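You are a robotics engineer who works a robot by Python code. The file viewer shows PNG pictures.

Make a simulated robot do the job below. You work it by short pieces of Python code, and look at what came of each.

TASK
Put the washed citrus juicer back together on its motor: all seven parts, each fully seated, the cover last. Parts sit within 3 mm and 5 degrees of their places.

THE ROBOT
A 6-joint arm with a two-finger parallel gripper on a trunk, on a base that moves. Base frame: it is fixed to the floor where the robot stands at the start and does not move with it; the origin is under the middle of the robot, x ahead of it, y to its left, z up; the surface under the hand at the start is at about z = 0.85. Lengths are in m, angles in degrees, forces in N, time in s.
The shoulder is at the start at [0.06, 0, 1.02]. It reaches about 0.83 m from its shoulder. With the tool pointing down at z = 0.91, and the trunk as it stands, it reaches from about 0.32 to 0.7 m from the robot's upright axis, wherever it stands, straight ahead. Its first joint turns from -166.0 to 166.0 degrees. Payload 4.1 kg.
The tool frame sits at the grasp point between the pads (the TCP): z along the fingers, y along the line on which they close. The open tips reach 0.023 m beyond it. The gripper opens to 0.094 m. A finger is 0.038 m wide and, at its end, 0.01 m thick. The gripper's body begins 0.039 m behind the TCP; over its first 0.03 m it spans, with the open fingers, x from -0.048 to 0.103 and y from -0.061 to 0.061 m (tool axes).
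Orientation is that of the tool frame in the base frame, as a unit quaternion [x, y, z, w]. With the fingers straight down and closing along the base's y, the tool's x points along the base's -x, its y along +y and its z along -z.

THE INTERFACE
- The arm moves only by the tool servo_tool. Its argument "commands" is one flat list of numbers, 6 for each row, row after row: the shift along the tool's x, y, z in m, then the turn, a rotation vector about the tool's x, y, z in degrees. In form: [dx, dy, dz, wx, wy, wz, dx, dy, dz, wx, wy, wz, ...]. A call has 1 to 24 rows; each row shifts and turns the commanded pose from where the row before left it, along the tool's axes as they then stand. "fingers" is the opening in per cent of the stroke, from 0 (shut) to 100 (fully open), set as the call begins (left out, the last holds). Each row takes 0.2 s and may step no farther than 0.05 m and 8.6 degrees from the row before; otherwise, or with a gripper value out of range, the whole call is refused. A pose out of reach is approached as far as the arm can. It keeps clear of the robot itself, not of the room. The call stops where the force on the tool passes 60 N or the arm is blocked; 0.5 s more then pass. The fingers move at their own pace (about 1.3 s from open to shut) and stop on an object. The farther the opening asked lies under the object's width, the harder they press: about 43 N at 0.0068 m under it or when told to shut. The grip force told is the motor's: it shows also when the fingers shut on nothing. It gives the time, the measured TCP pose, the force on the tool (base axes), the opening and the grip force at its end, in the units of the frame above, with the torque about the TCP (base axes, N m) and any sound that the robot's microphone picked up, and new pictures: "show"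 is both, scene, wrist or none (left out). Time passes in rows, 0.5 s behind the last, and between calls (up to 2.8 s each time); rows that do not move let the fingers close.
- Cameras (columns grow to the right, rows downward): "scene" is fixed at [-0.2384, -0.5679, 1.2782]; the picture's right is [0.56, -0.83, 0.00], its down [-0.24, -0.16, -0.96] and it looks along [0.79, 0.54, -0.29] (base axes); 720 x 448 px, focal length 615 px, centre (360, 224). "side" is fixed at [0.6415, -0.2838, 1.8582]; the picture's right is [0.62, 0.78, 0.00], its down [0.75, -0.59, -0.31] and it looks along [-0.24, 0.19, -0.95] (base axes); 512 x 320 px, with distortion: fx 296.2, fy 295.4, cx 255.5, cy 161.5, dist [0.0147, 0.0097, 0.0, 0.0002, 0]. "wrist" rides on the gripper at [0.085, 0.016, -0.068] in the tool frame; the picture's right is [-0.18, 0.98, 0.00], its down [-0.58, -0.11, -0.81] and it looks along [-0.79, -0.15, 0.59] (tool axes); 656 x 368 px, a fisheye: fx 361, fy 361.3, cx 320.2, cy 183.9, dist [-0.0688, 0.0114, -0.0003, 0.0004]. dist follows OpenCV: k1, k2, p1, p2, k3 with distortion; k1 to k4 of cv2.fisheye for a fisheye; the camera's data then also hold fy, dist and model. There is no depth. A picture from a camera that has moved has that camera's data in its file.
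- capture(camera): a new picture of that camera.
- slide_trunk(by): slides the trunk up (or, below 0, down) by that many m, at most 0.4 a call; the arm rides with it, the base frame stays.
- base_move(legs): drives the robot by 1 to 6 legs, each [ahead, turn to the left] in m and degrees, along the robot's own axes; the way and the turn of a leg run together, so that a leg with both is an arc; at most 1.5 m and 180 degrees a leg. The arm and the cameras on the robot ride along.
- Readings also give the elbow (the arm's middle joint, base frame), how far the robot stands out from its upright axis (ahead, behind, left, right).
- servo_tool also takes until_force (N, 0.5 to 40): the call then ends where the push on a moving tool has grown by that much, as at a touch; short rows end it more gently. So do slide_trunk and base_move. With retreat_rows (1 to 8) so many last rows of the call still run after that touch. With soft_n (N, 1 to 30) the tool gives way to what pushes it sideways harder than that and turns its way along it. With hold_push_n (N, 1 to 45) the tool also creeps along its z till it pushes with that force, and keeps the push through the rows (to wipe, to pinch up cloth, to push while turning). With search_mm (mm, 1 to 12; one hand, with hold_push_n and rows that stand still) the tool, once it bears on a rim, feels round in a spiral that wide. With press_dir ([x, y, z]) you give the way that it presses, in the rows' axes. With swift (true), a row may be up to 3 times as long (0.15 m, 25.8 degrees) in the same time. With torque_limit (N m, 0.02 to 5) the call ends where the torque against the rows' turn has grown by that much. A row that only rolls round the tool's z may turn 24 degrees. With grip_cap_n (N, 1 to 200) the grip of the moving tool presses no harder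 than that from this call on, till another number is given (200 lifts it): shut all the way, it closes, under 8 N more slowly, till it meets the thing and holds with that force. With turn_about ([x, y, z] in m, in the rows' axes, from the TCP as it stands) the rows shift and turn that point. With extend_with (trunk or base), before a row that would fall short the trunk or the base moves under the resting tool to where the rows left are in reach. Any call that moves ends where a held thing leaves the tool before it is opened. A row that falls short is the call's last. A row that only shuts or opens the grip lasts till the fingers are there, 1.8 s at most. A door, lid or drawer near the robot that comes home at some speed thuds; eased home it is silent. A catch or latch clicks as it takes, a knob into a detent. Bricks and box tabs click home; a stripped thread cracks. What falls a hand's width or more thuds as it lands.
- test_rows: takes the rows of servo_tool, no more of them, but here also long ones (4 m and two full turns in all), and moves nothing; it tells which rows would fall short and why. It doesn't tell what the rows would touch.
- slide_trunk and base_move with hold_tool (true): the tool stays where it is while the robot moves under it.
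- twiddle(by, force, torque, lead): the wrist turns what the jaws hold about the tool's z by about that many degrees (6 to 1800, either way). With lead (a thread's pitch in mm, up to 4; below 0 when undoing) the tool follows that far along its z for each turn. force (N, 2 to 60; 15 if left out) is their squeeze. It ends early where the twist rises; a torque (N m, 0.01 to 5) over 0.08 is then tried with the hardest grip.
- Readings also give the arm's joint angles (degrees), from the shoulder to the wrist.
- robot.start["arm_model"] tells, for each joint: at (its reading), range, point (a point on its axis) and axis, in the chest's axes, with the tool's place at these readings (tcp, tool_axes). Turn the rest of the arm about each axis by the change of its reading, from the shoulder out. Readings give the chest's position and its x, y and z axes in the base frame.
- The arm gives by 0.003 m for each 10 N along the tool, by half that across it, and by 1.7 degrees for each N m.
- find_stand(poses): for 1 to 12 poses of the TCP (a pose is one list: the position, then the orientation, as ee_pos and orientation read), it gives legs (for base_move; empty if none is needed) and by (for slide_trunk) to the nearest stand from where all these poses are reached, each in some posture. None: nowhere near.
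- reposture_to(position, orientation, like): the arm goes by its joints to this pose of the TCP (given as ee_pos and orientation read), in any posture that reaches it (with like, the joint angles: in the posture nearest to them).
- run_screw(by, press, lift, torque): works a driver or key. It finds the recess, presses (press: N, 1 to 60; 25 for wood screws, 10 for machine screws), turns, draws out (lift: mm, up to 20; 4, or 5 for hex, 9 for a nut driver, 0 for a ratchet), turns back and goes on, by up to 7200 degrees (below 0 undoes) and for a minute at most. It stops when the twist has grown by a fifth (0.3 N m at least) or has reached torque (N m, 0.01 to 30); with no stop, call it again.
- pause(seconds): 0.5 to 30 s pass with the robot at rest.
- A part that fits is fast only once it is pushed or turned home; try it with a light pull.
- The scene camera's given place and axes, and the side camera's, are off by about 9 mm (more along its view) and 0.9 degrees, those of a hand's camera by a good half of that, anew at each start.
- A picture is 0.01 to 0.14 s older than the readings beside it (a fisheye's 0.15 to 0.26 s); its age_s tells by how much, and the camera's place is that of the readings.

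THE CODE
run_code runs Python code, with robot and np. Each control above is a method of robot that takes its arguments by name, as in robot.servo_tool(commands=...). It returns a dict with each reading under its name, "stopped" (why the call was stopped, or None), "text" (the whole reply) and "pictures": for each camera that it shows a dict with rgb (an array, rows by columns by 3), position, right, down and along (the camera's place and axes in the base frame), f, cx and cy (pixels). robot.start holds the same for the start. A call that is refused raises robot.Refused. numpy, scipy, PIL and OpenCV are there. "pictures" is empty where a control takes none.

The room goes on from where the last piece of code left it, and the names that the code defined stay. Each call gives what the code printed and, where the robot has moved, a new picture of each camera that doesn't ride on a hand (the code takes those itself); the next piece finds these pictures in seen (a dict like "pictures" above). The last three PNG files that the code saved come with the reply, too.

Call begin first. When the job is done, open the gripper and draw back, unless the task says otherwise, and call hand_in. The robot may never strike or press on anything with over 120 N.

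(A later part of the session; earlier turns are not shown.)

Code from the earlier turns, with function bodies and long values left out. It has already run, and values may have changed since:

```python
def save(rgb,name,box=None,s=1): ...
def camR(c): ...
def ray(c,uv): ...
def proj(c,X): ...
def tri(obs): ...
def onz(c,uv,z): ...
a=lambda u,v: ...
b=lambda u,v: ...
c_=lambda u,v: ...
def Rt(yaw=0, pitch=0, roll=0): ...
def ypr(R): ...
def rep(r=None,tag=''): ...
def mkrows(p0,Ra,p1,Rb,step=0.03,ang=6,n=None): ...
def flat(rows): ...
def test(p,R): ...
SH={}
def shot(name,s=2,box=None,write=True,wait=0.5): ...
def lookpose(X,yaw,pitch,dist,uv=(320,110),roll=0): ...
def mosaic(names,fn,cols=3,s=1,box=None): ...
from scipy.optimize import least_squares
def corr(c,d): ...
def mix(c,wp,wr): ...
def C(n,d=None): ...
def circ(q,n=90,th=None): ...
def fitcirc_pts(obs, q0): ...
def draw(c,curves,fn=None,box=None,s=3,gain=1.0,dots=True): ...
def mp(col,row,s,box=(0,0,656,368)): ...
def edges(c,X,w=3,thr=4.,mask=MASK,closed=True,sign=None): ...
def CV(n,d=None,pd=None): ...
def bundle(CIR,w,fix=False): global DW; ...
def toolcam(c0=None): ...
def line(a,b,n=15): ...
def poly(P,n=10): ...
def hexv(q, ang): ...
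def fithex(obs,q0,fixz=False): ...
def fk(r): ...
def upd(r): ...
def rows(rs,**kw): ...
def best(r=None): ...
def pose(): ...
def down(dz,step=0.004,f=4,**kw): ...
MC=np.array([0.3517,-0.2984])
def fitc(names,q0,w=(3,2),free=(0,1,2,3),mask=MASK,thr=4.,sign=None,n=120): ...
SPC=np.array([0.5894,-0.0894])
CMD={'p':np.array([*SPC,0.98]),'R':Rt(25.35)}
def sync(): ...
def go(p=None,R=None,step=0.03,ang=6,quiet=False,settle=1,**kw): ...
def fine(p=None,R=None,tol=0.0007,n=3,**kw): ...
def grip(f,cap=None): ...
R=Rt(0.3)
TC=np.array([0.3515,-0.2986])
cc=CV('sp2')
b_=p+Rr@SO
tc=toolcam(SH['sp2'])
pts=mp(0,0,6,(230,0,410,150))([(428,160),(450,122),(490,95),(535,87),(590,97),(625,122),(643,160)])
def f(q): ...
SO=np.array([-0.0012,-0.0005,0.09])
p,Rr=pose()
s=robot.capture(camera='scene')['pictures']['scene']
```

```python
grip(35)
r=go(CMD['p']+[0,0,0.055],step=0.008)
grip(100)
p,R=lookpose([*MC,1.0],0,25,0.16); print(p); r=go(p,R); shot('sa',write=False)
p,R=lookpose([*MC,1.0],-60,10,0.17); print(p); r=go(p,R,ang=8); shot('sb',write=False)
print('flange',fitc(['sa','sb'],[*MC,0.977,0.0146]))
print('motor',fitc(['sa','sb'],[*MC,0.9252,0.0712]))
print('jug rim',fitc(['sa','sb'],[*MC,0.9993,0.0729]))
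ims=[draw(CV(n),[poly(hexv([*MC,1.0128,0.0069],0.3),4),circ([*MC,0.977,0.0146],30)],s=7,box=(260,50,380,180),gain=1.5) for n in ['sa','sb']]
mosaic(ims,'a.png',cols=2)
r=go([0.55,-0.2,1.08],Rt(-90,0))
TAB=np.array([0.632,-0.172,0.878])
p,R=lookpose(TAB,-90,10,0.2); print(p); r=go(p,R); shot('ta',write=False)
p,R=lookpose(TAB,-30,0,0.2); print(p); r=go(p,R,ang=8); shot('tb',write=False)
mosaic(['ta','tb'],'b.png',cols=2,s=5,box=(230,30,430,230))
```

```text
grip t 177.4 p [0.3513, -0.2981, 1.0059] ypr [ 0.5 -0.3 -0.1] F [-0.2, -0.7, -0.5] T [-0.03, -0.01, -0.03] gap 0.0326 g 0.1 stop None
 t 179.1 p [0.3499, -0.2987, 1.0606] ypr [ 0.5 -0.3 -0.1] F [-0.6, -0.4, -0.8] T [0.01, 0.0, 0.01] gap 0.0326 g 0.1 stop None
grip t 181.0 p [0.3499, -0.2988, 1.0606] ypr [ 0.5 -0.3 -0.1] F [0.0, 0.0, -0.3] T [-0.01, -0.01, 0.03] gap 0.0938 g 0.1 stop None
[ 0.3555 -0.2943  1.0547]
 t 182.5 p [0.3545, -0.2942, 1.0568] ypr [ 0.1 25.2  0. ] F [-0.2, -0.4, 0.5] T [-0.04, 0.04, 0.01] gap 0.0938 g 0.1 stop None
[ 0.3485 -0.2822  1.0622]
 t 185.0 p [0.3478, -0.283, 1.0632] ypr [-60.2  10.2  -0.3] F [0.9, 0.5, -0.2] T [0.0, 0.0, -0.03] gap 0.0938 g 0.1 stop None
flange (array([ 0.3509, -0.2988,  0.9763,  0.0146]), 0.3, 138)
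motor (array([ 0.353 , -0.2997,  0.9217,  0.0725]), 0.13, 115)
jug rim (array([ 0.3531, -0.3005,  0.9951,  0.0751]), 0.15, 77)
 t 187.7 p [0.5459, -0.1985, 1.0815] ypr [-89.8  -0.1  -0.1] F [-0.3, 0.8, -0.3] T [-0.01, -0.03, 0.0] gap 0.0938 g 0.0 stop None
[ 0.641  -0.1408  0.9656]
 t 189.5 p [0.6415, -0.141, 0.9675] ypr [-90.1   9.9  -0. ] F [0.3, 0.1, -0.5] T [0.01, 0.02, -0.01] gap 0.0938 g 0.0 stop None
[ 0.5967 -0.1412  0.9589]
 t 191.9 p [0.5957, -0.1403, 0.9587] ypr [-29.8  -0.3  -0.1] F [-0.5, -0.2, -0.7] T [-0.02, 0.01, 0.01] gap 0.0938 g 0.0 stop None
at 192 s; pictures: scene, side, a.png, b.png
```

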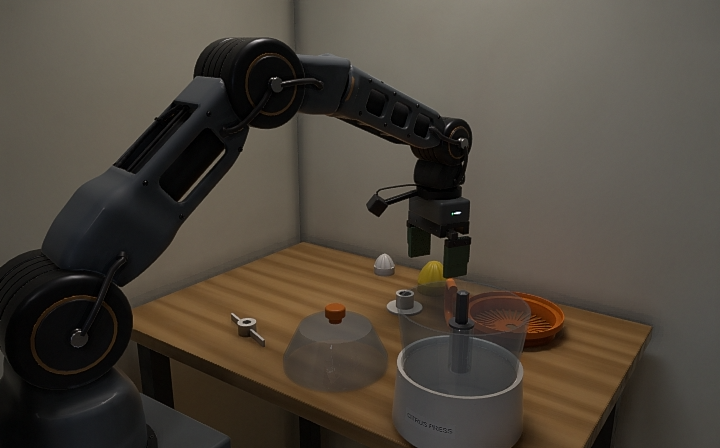

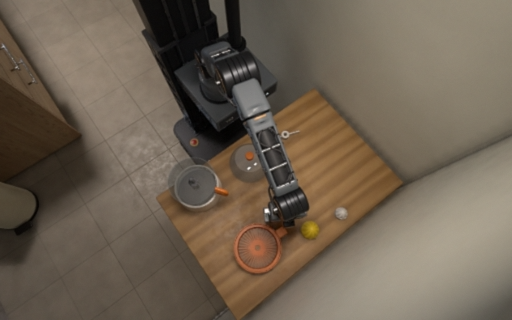

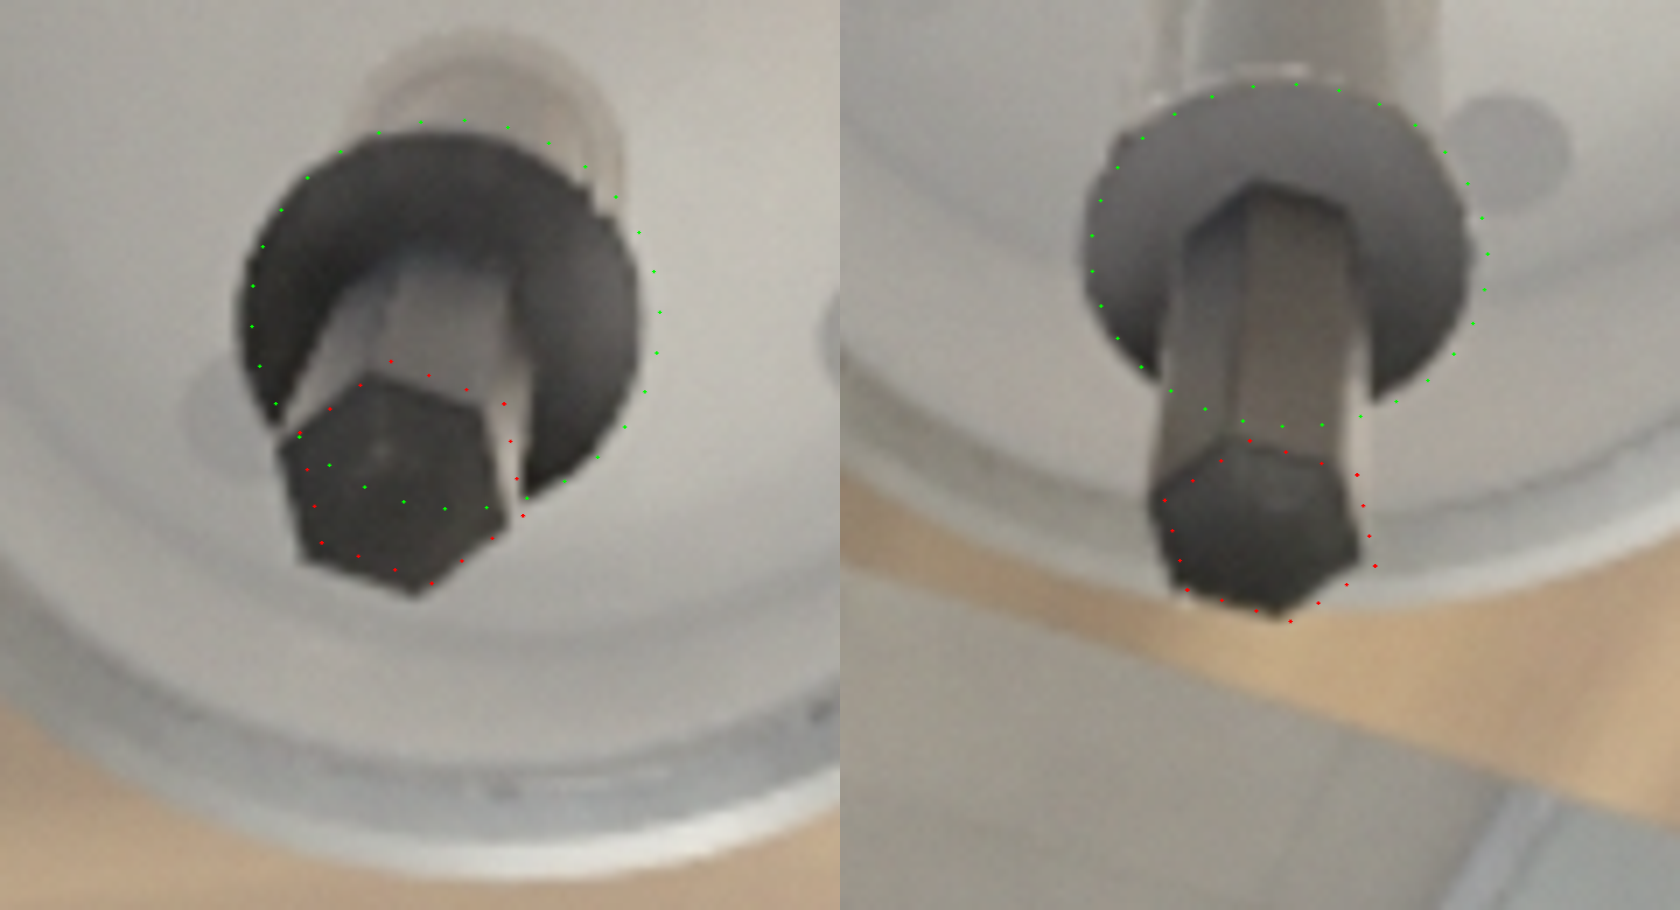

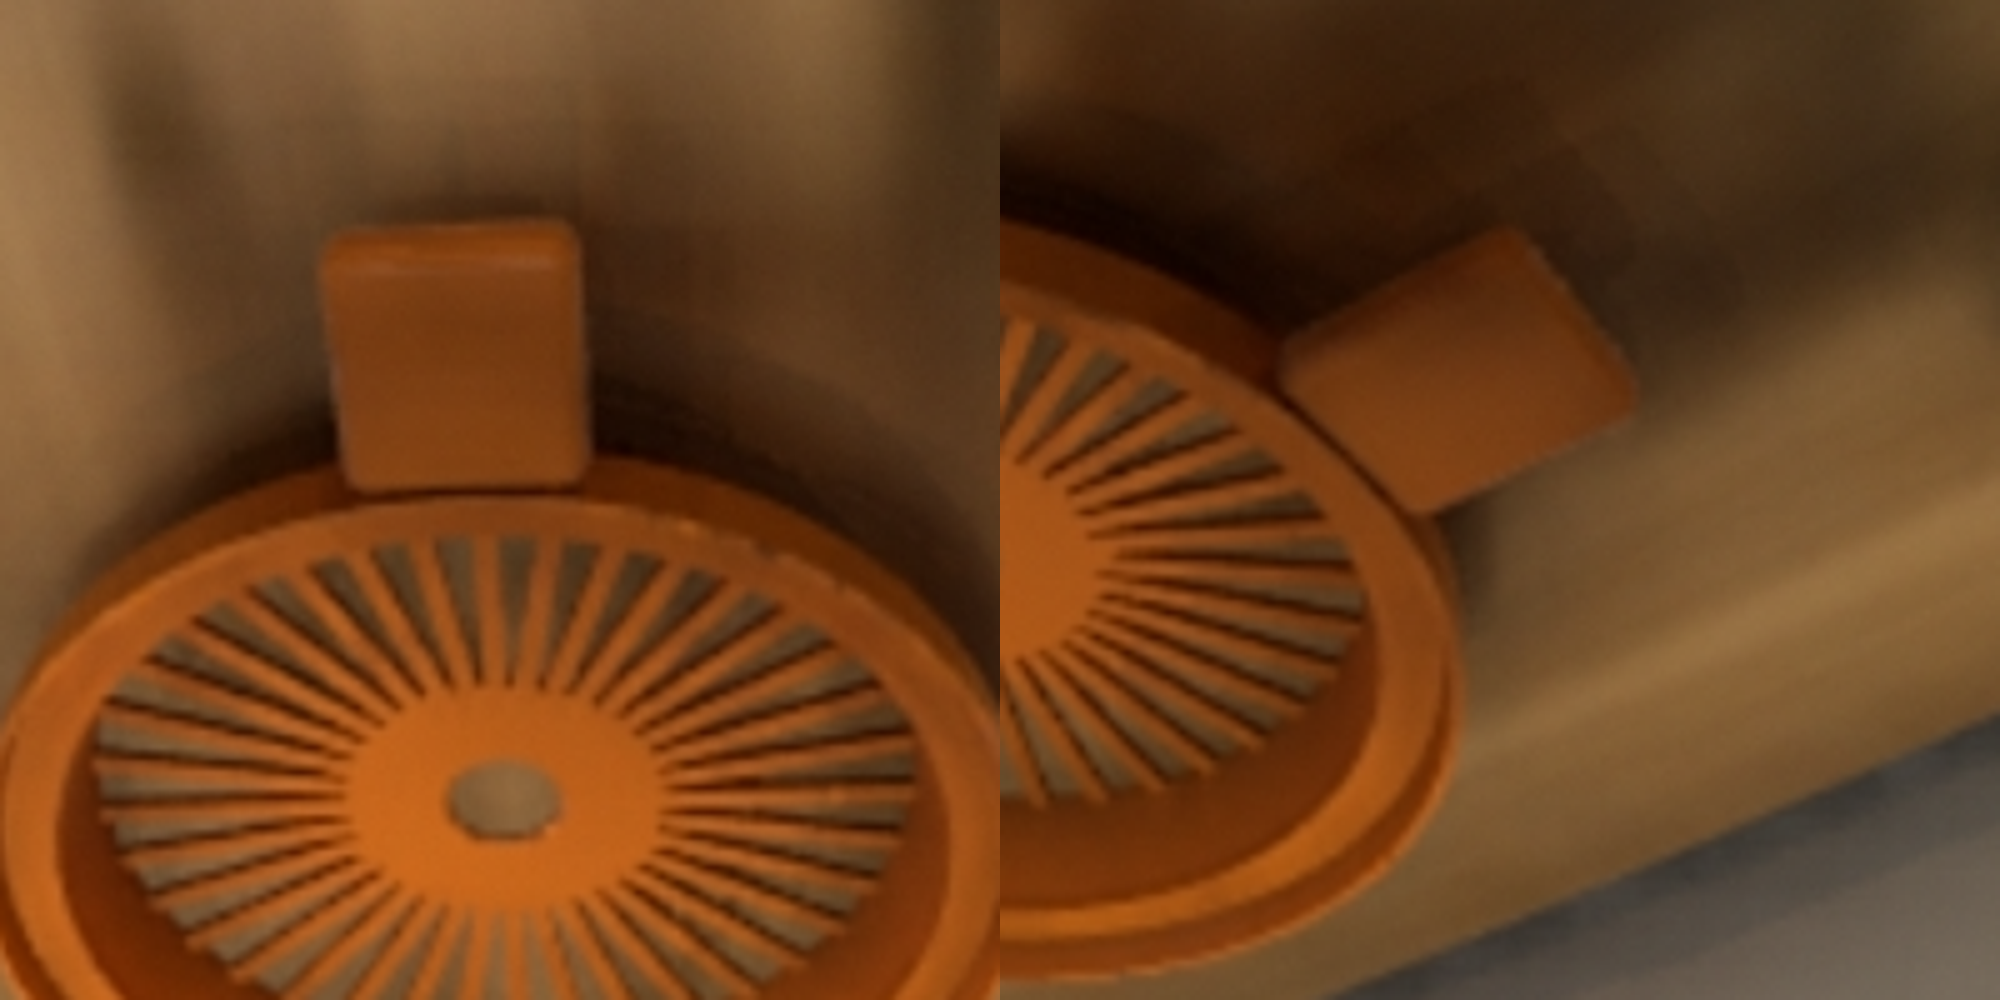

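```python
bx=(230,30,430,230)
A=mp(0,0,5,bx)([(324,265),(580,258),(345,490),(590,485)]); B=mp(1,0,5,bx)([(1510,235),(1638,392),(1280,380),(1420,517)])
T4=[]
for u,v in zip(A,B):
    X,e=tri([(CV('ta'),u),(CV('tb'),v)]); T4.append(X); print(X,e)
T4=np.array(T4); print(T4.mean(0))
SCN=np.array([0.6231,-0.2621])
print(fitc(['ta','tb'],[*SCN,0.8722,0.0652]),fitc(['ta','tb'],[*SCN,0.8525,0.009]))
d=T4.mean(0)[:2]-SCN; print(np.degrees(np.arctan2(d[1],d[0])),np.linalg.norm(d))
for i,j in[(0,2),(1,3)]:
    d=onz(CV('ta'),A[i],0.8795)-onz(CV('ta'),A[j],0.8795); print(np.degrees(np.arctan2(d[1],d[0])))
print('rim',fitc(['r0','r1','r2','r3'],[*SCN,0.880,0.077],w=(2,1.5)))
bx=(260,50,380,180)
print('spindle hex',fithex([(CV('sa'),mp(0,0,7,bx)([(370,372),(482,410),(508,527),(415,598),(302,560),(278,447)])),(CV('sb'),mp(1,0,7,bx)([(1228,435),(1338,462),(1361,555),(1278,622),(1172,590),(1148,500)]))],[0.3515,-0.299,1.012,0.0069]))
```

```text
[ 0.6203 -0.1553  0.875 ] [0.0011 0.0011]
[ 0.6474 -0.159   0.8741] [0.0013 0.0013]
[ 0.617  -0.1837  0.8786] [0.0001 0.0001]
[ 0.6445 -0.1881  0.8768] [0.0003 0.0003]
[ 0.6323 -0.1715  0.8761]
(array([ 0.6223, -0.2619,  0.8725,  0.0651]), 0.11, 174) (array([ 0.6221, -0.2615,  0.8529,  0.0088]), 0.21, 240)
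84.19453562246427 0.09104342016835566
82.00981838574245
84.05055944076842
rim (array([ 0.6232, -0.2621,  0.8797,  0.0763]), 0.11, 250)
spindle hex (array([ 0.3518, -0.2996,  1.0117,  0.0071]), np.float64(2.333926439225131), np.float64(1.5315232086612387))
at 192 s; pictures: none, as the robot has not moved
```

```python
u=np.array([np.cos(np.radians(84)),np.sin(np.radians(84))]); G=SCN+0.0975*u; R=Rt(-96)
r=go([*G,0.96],R,ang=8,fingers=50)
r=go([*G,0.91],R,step=0.01); fine()
r=go([*G,0.882],R,step=0.004,until_force=4); fine(until_force=4)
c=shot('tg0')
s=robot.capture(camera='scene')['pictures']['scene']; save(s['rgb'],'b.png',(400,230,580,360),6)
```

```text
t 194.8 p [0.6324, -0.1651, 0.9599] ypr [-96.    0.2  -0.2] F [0.8, -0.2, 0.1] T [-0.02, -0.02, 0.01] gap 0.0464 g 0.1 stop None
 t 196.1 p [0.6337, -0.165, 0.91] ypr [-95.8   0.2  -0.2] F [0.2, 0.5, -0.3] T [-0.03, 0.03, 0.02] gap 0.0464 g 0.0 stop None
  fine err mm [ 0.1  0.  -0.1] ypr [-95.8   0.1  -0.2]
 t 198.5 p [0.6335, -0.1643, 0.8825] ypr [-95.8   0.2  -0.2] F [0.5, 0.8, -0.4] T [-0.03, -0.01, -0.03] gap 0.0464 g 0.1 stop None
  fine err mm [-0.   0.3  0.4] ypr [-95.9   0.2  -0.2]
at 201 s; pictures: scene, side, tg0.png, b.png
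```

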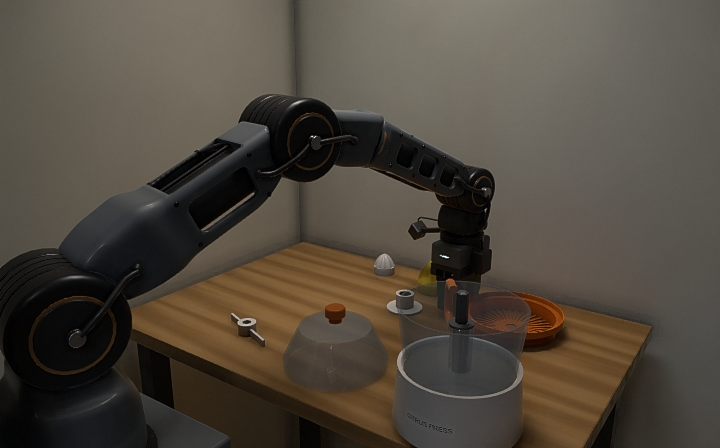

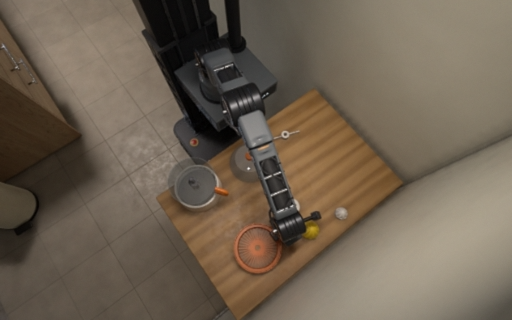

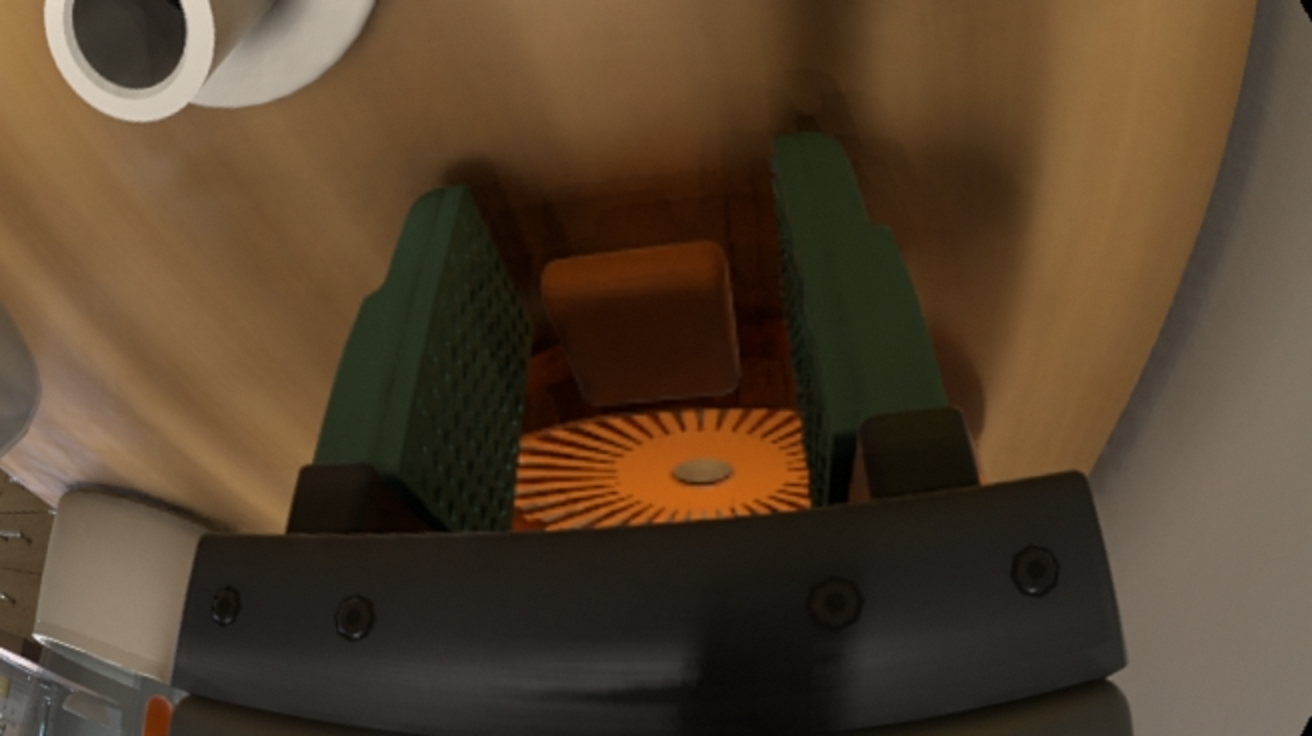

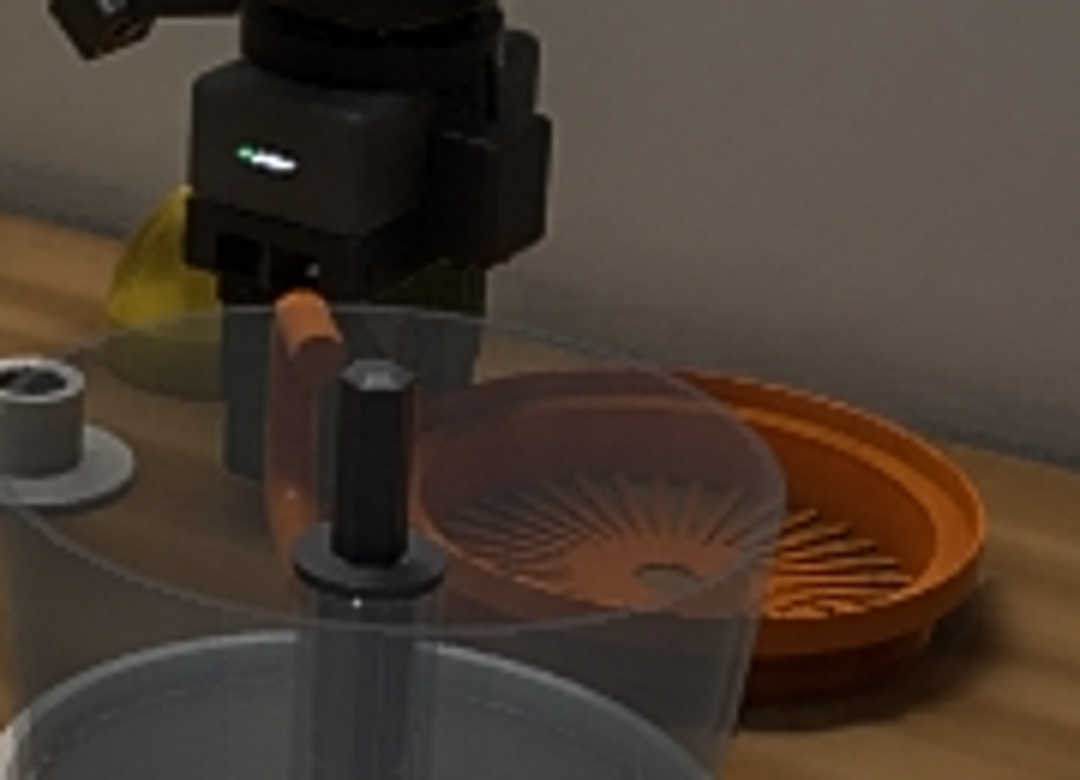

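```python
grip(0,45)
c=shot('tg1',write=False); pg,Rg=pose()
HO=Rg.T@(np.array([*SCN,0.8525])-pg); print('hole in tool',HO)
r=go(CMD['p']+[0,0,0.03],step=0.004)
r=upd(robot.pause(seconds=1.5)); rep()
c=shot('tg2',write=False)
ims=[draw(toolcam(SH[n]),[circ([*HO,0.009],24)],s=6,box=(260,110,400,270)) for n in ['tg1','tg2']]
mosaic(ims,'a.png',cols=2)
s=robot.capture(camera='scene')['pictures']['scene']; save(s['rgb'],'b.png',(400,230,580,360),6)
```

```text
grip t 202.5 p [0.634, -0.1648, 0.8824] ypr [-95.8   0.2  -0.3] F [-0.1, 0.3, 0.1] T [-0.09, -0.05, -0.07] gap 0.0269 g 42.8 stop None
hole in tool [-0.0982 -0.0003  0.0295]
 t 205.0 p [0.6354, -0.1644, 0.9134] ypr [-95.8   0.3  -0.2] F [0.5, -0.1, -1.3] T [0.05, -0.01, 0.01] gap 0.0269 g 43.2 stop None
 t 206.5 p [0.6355, -0.1644, 0.9129] ypr [-95.8   0.2  -0.3] F [-0.1, -1.0, -0.5] T [0.03, -0.02, -0.01] gap 0.0269 g 43.0 stop None
at 207 s; pictures: scene, side, a.png, b.png
```

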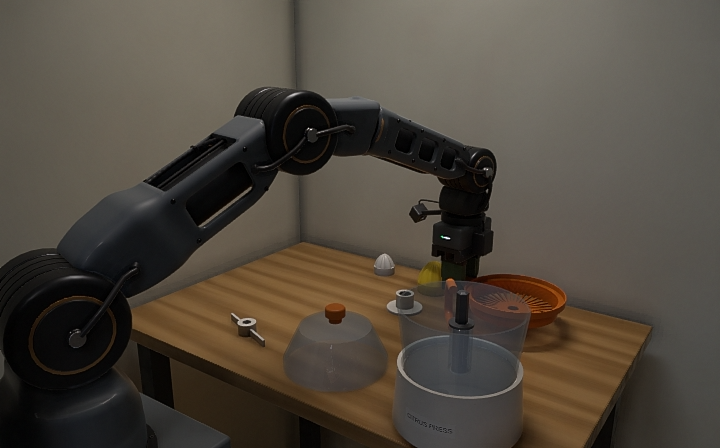

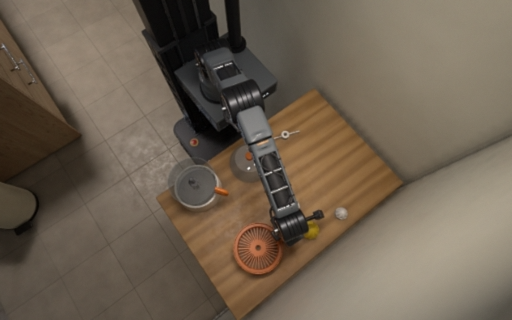

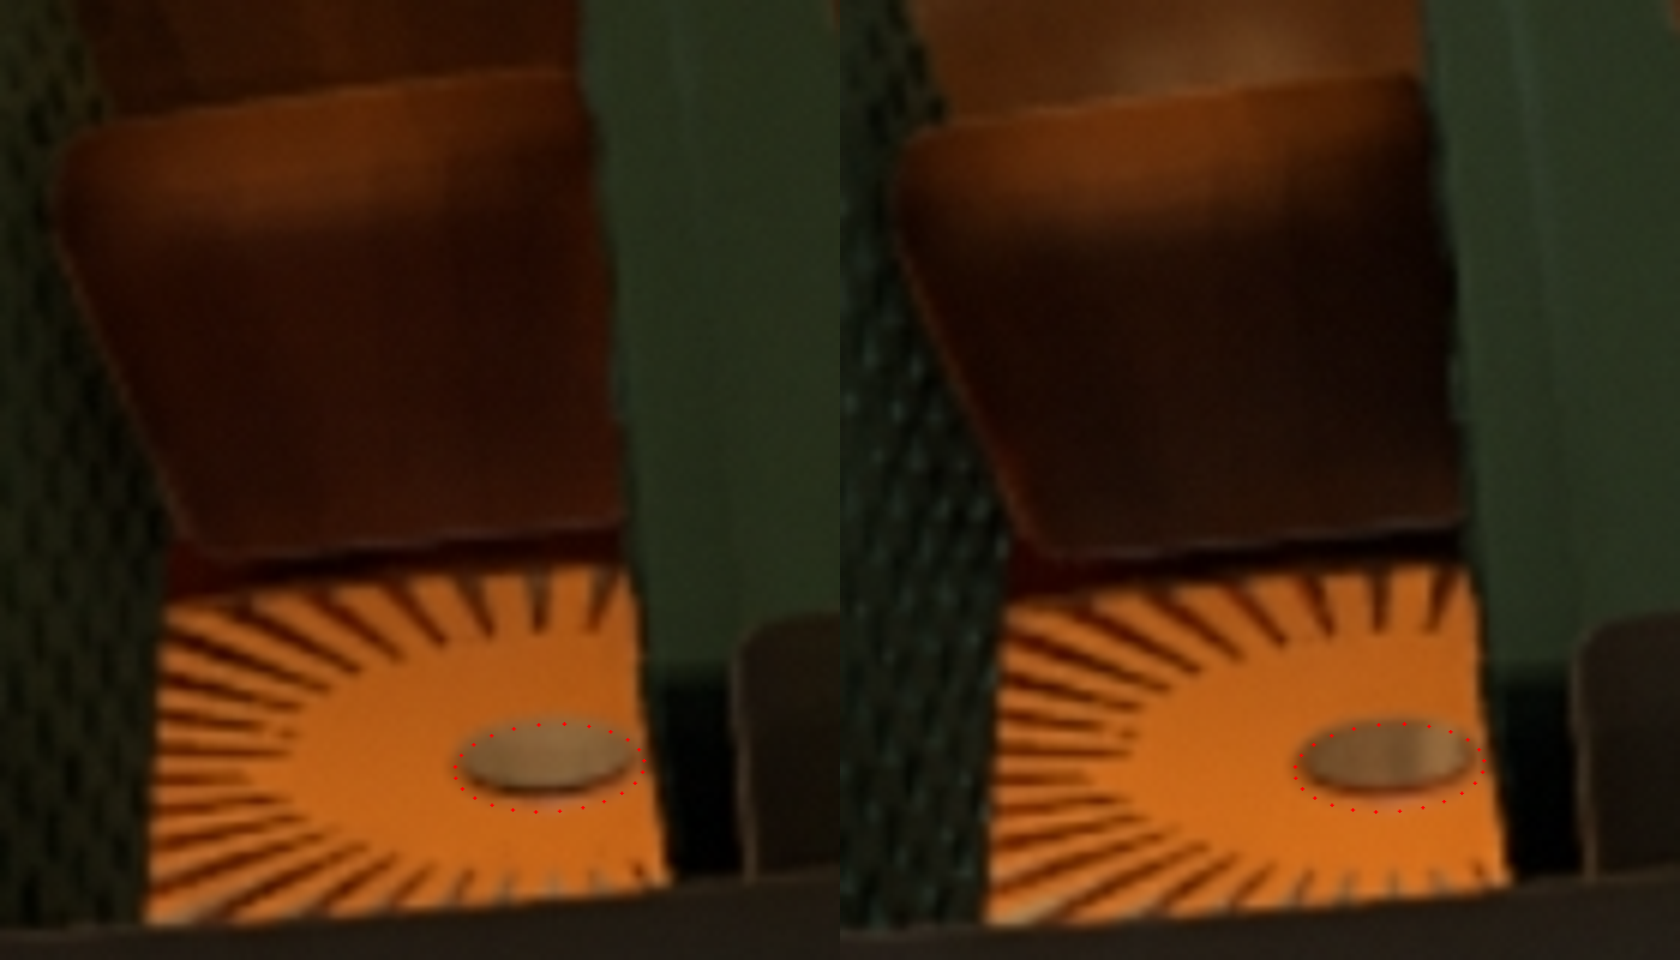

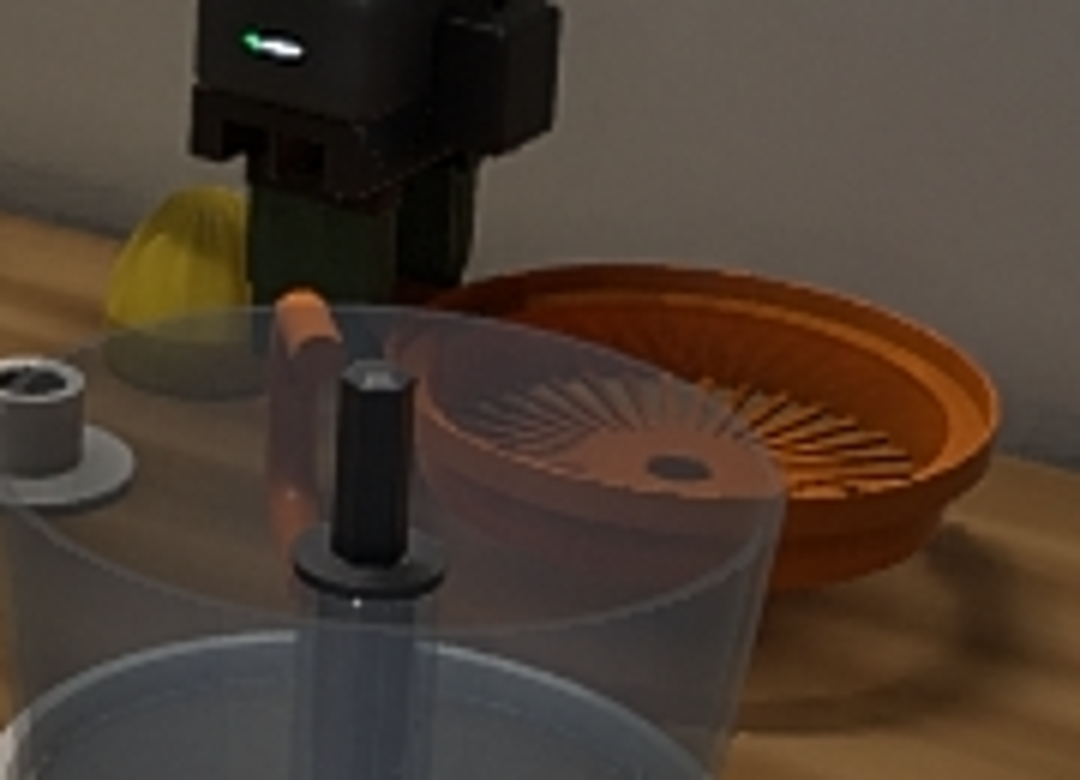

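```python
r=go(CMD['p']*[1,1,0]+[0,0,1.085],step=0.02)
R=Rt(-146); AX=np.array([0.3516,-0.2991])
pt=np.array([*AX,1.055])-R@HO; print(pt); test(pt,R)
r=go(pt,R,step=0.02,ang=4)
pt=np.array([*AX,1.022])-R@HO
r=go(pt,R,step=0.006,until_force=3); fine(until_force=3)
c=shot('tg3',write=False); cc=CV('tg3'); p,Rr=pose(); h=p+Rr@HO; print(h)
draw(cc,[circ([*h,0.009],24),poly(hexv([*AX,1.012,0.0069],1),3)],'a.png',s=6,box=(260,110,400,270))
s=robot.capture(camera='scene')['pictures']['scene']; save(s['rgb'],'b.png',(380,220,560,380),6)
```

```text
t 209.3 p [0.6352, -0.1659, 1.0843] ypr [-95.8   0.2  -0.3] F [-0.5, -0.1, -0.4] T [0.04, -0.02, 0.02] gap 0.0269 g 42.8 stop None
[ 0.4332 -0.2444  1.0845]
every row is in reach
 t 212.6 p [0.431, -0.2457, 1.0841] ypr [-146.3    0.1   -0.1] F [0.0, -0.8, -0.5] T [0.05, -0.06, 0.02] gap 0.0269 g 42.9 stop None
 t 214.3 p [0.4339, -0.2431, 1.0521] ypr [-146.3    0.1   -0.1] F [0.2, -0.2, -0.3] T [0.06, -0.05, 0.0] gap 0.0269 g 43.5 stop None
  fine err mm [-1.   0.3  0.7] ypr [-145.7   -0.2    0. ]
[ 0.3509 -0.2993  1.0227]
at 217 s; pictures: scene, side, a.png, b.png
```

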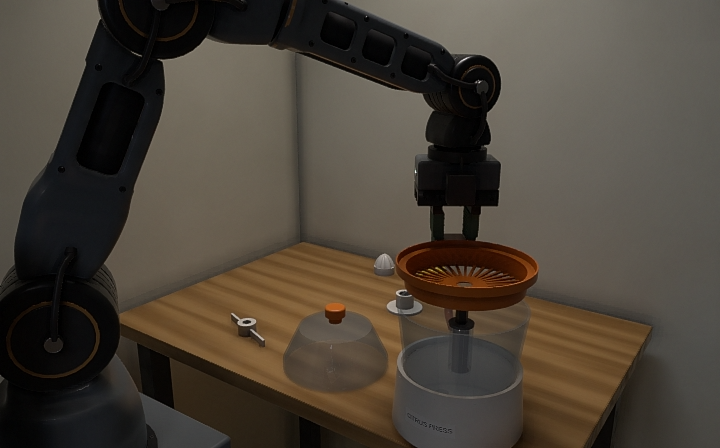

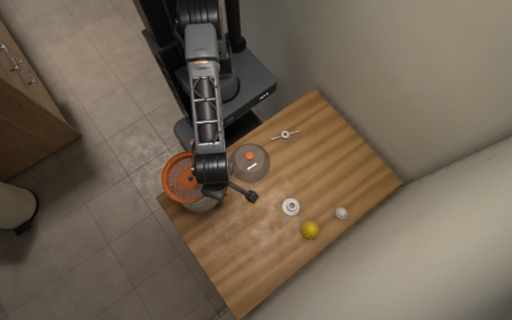

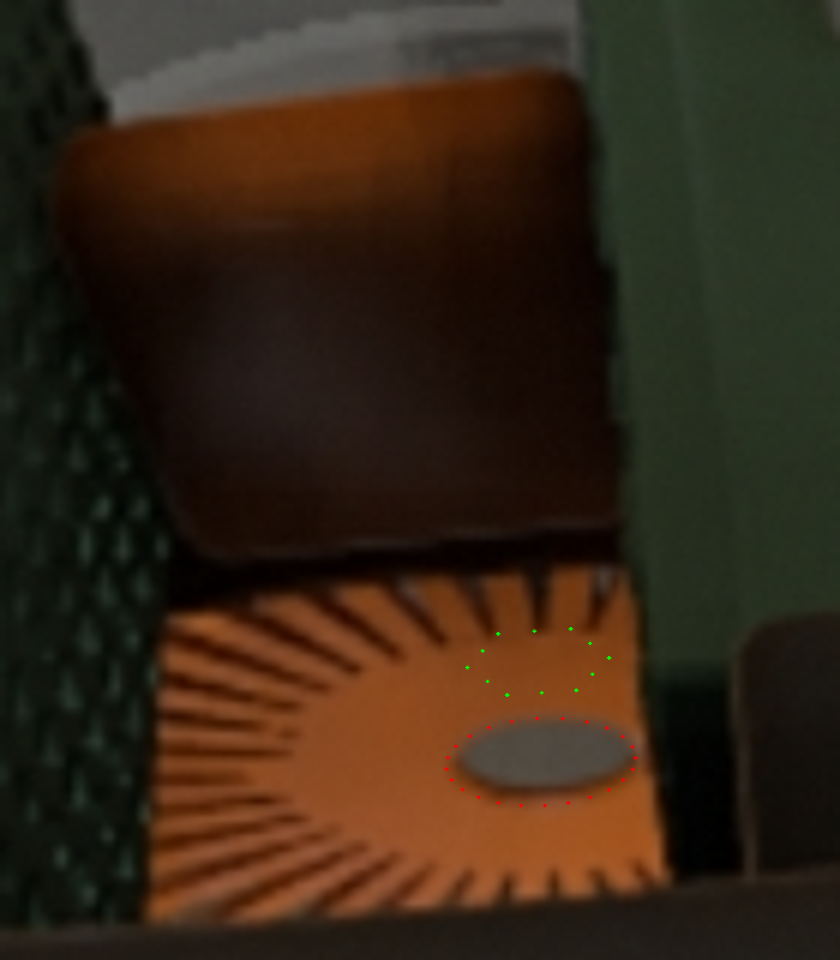

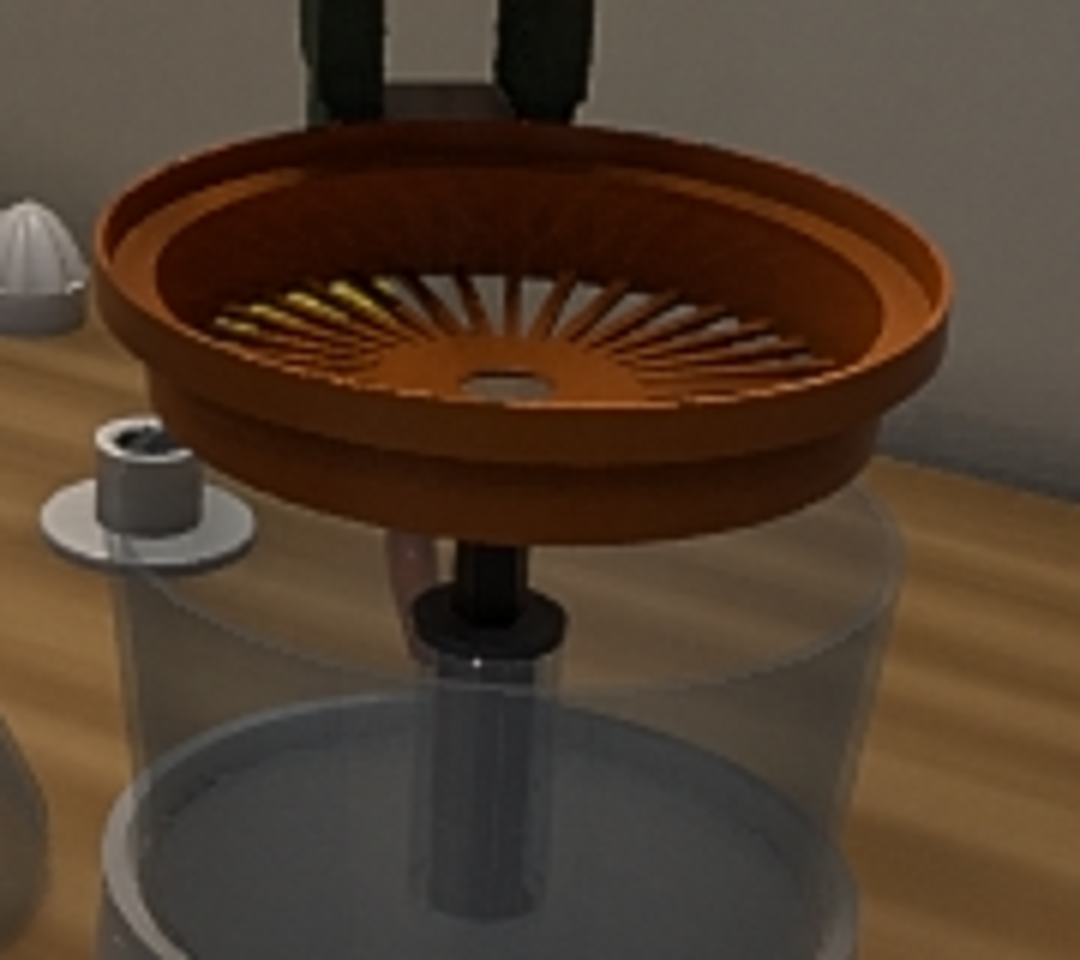

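```python
pt=np.array([*AX,1.005])-R@HO
r=go(pt,R,step=0.0015,until_force=2.5)
c=shot('tg4',write=False); cc=CV('tg4'); p,Rr=pose(); h=p+Rr@HO; print(h)
draw(cc,[],'a.png',s=6,box=(260,110,400,270))
s=robot.capture(camera='scene')['pictures']['scene']; save(s['rgb'],'b.png',(380,220,560,380),6)
```

```text
t 220.1 p [0.4345, -0.246, 1.0333] ypr [-145.7   -0.2   -0.1] F [0.3, 0.6, -0.4] T [0.0, -0.04, -0.01] gap 0.0269 g 43.3 stop None
[ 0.3527 -0.3007  1.0044]
at 221 s; pictures: scene, side, a.png, b.png
```

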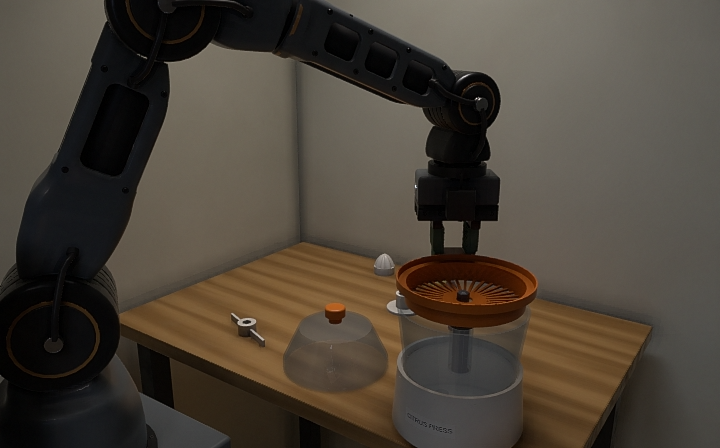

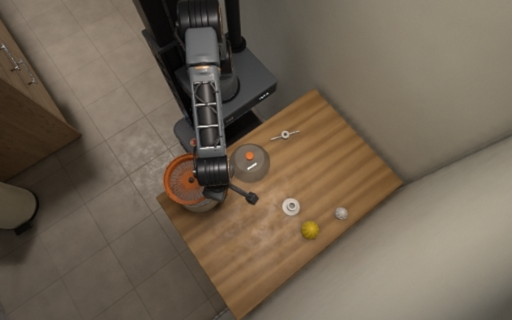

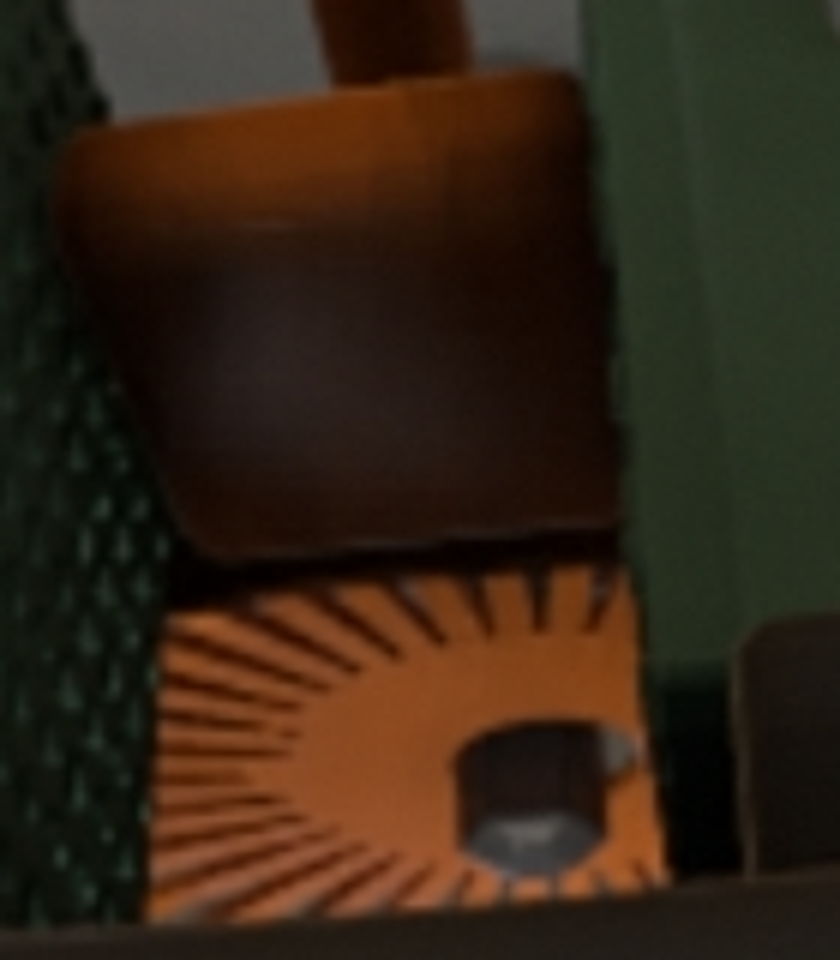

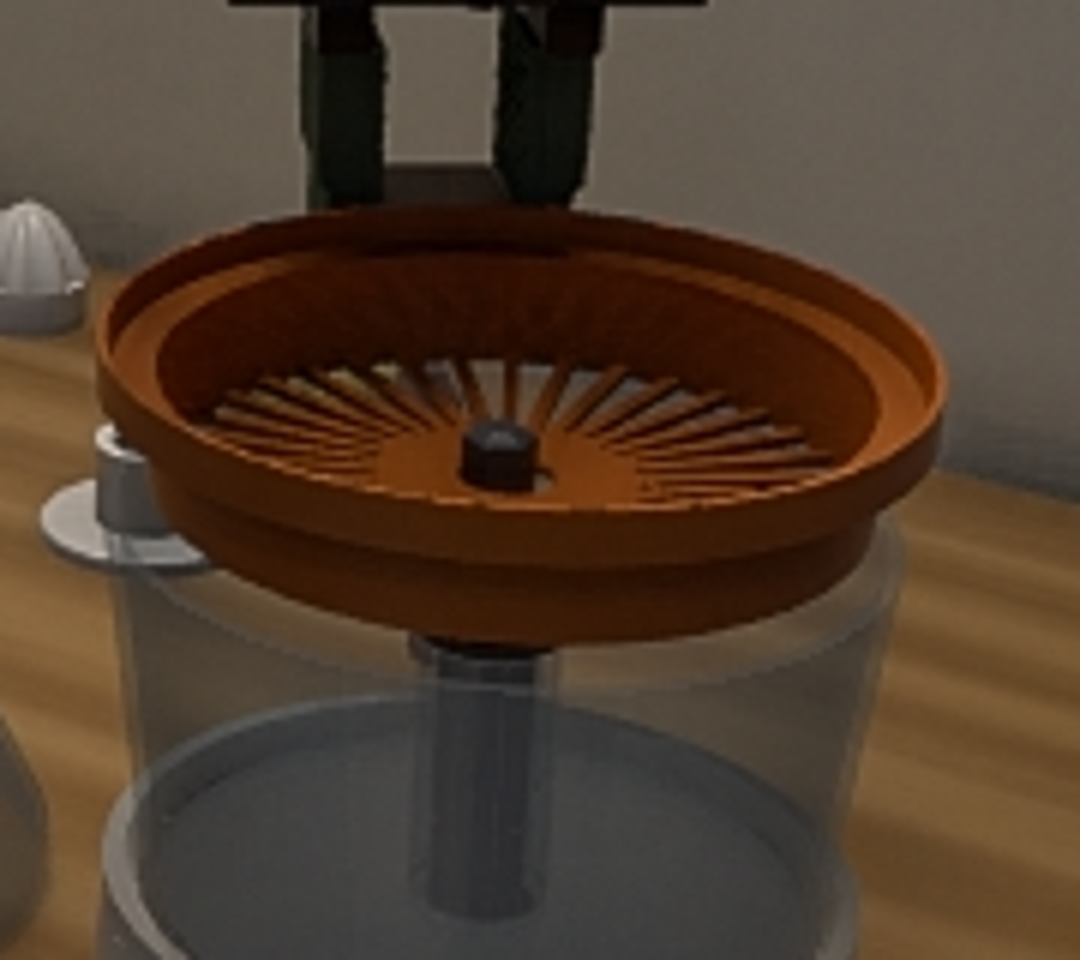

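```python
AX=np.array([0.3514,-0.2987])
fine(np.array([*AX,1.003])-R@HO,R,until_force=3,n=4)
r=go(np.array([*AX,0.992])-R@HO,R,step=0.0015,until_force=2.5)
p,Rr=pose(); print(p+Rr@HO)
if not r['stopped']:
    fine(until_force=3)
    r=go(np.array([*AX,0.976])-R@HO,R,step=0.001,until_force=2.5)
c=shot('tg5',write=False); cc=CV('tg5'); p,Rr=pose(); h=p+Rr@HO; print(h); rep()
draw(cc,[],'a.png',s=6,box=(260,110,400,270))
s=robot.capture(camera='scene')['pictures']['scene']; save(s['rgb'],'b.png',(380,220,560,380),6)
```

```text
fine err mm [-1.  -0.2  0.6] ypr [-145.9   -0.2   -0.1]
 t 225.8 p [0.4342, -0.2436, 1.0216] ypr [-145.9   -0.2   -0.1] F [0.4, 0.1, -0.2] T [0.01, -0.01, -0.03] gap 0.0269 g 42.6 stop None
[ 0.3518 -0.2984  0.9922]
  fine err mm [0.3 0.5 0. ] ypr [-145.9   -0.2   -0.1]
 t 229.8 p [0.4331, -0.2438, 1.0115] ypr [-145.9   -0.2   -0.1] F [-0.4, -0.2, 1.2] T [0.02, -0.03, 0.03] gap 0.0269 g 43.2 stop stopped in row 14: the force on the tool changed by as much as was asked; the commanded pose now lies on the row's line, as far along as the tool got
[ 0.3512 -0.2989  0.9819]
 t 230.3 p [0.4331, -0.2438, 1.0115] ypr [-145.9   -0.2   -0.1] F [0.1, -0.1, -0.1] T [0.03, -0.04, -0.01] gap 0.0269 g 43.2 stop None
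at 230 s; pictures: scene, side, a.png, b.png
```

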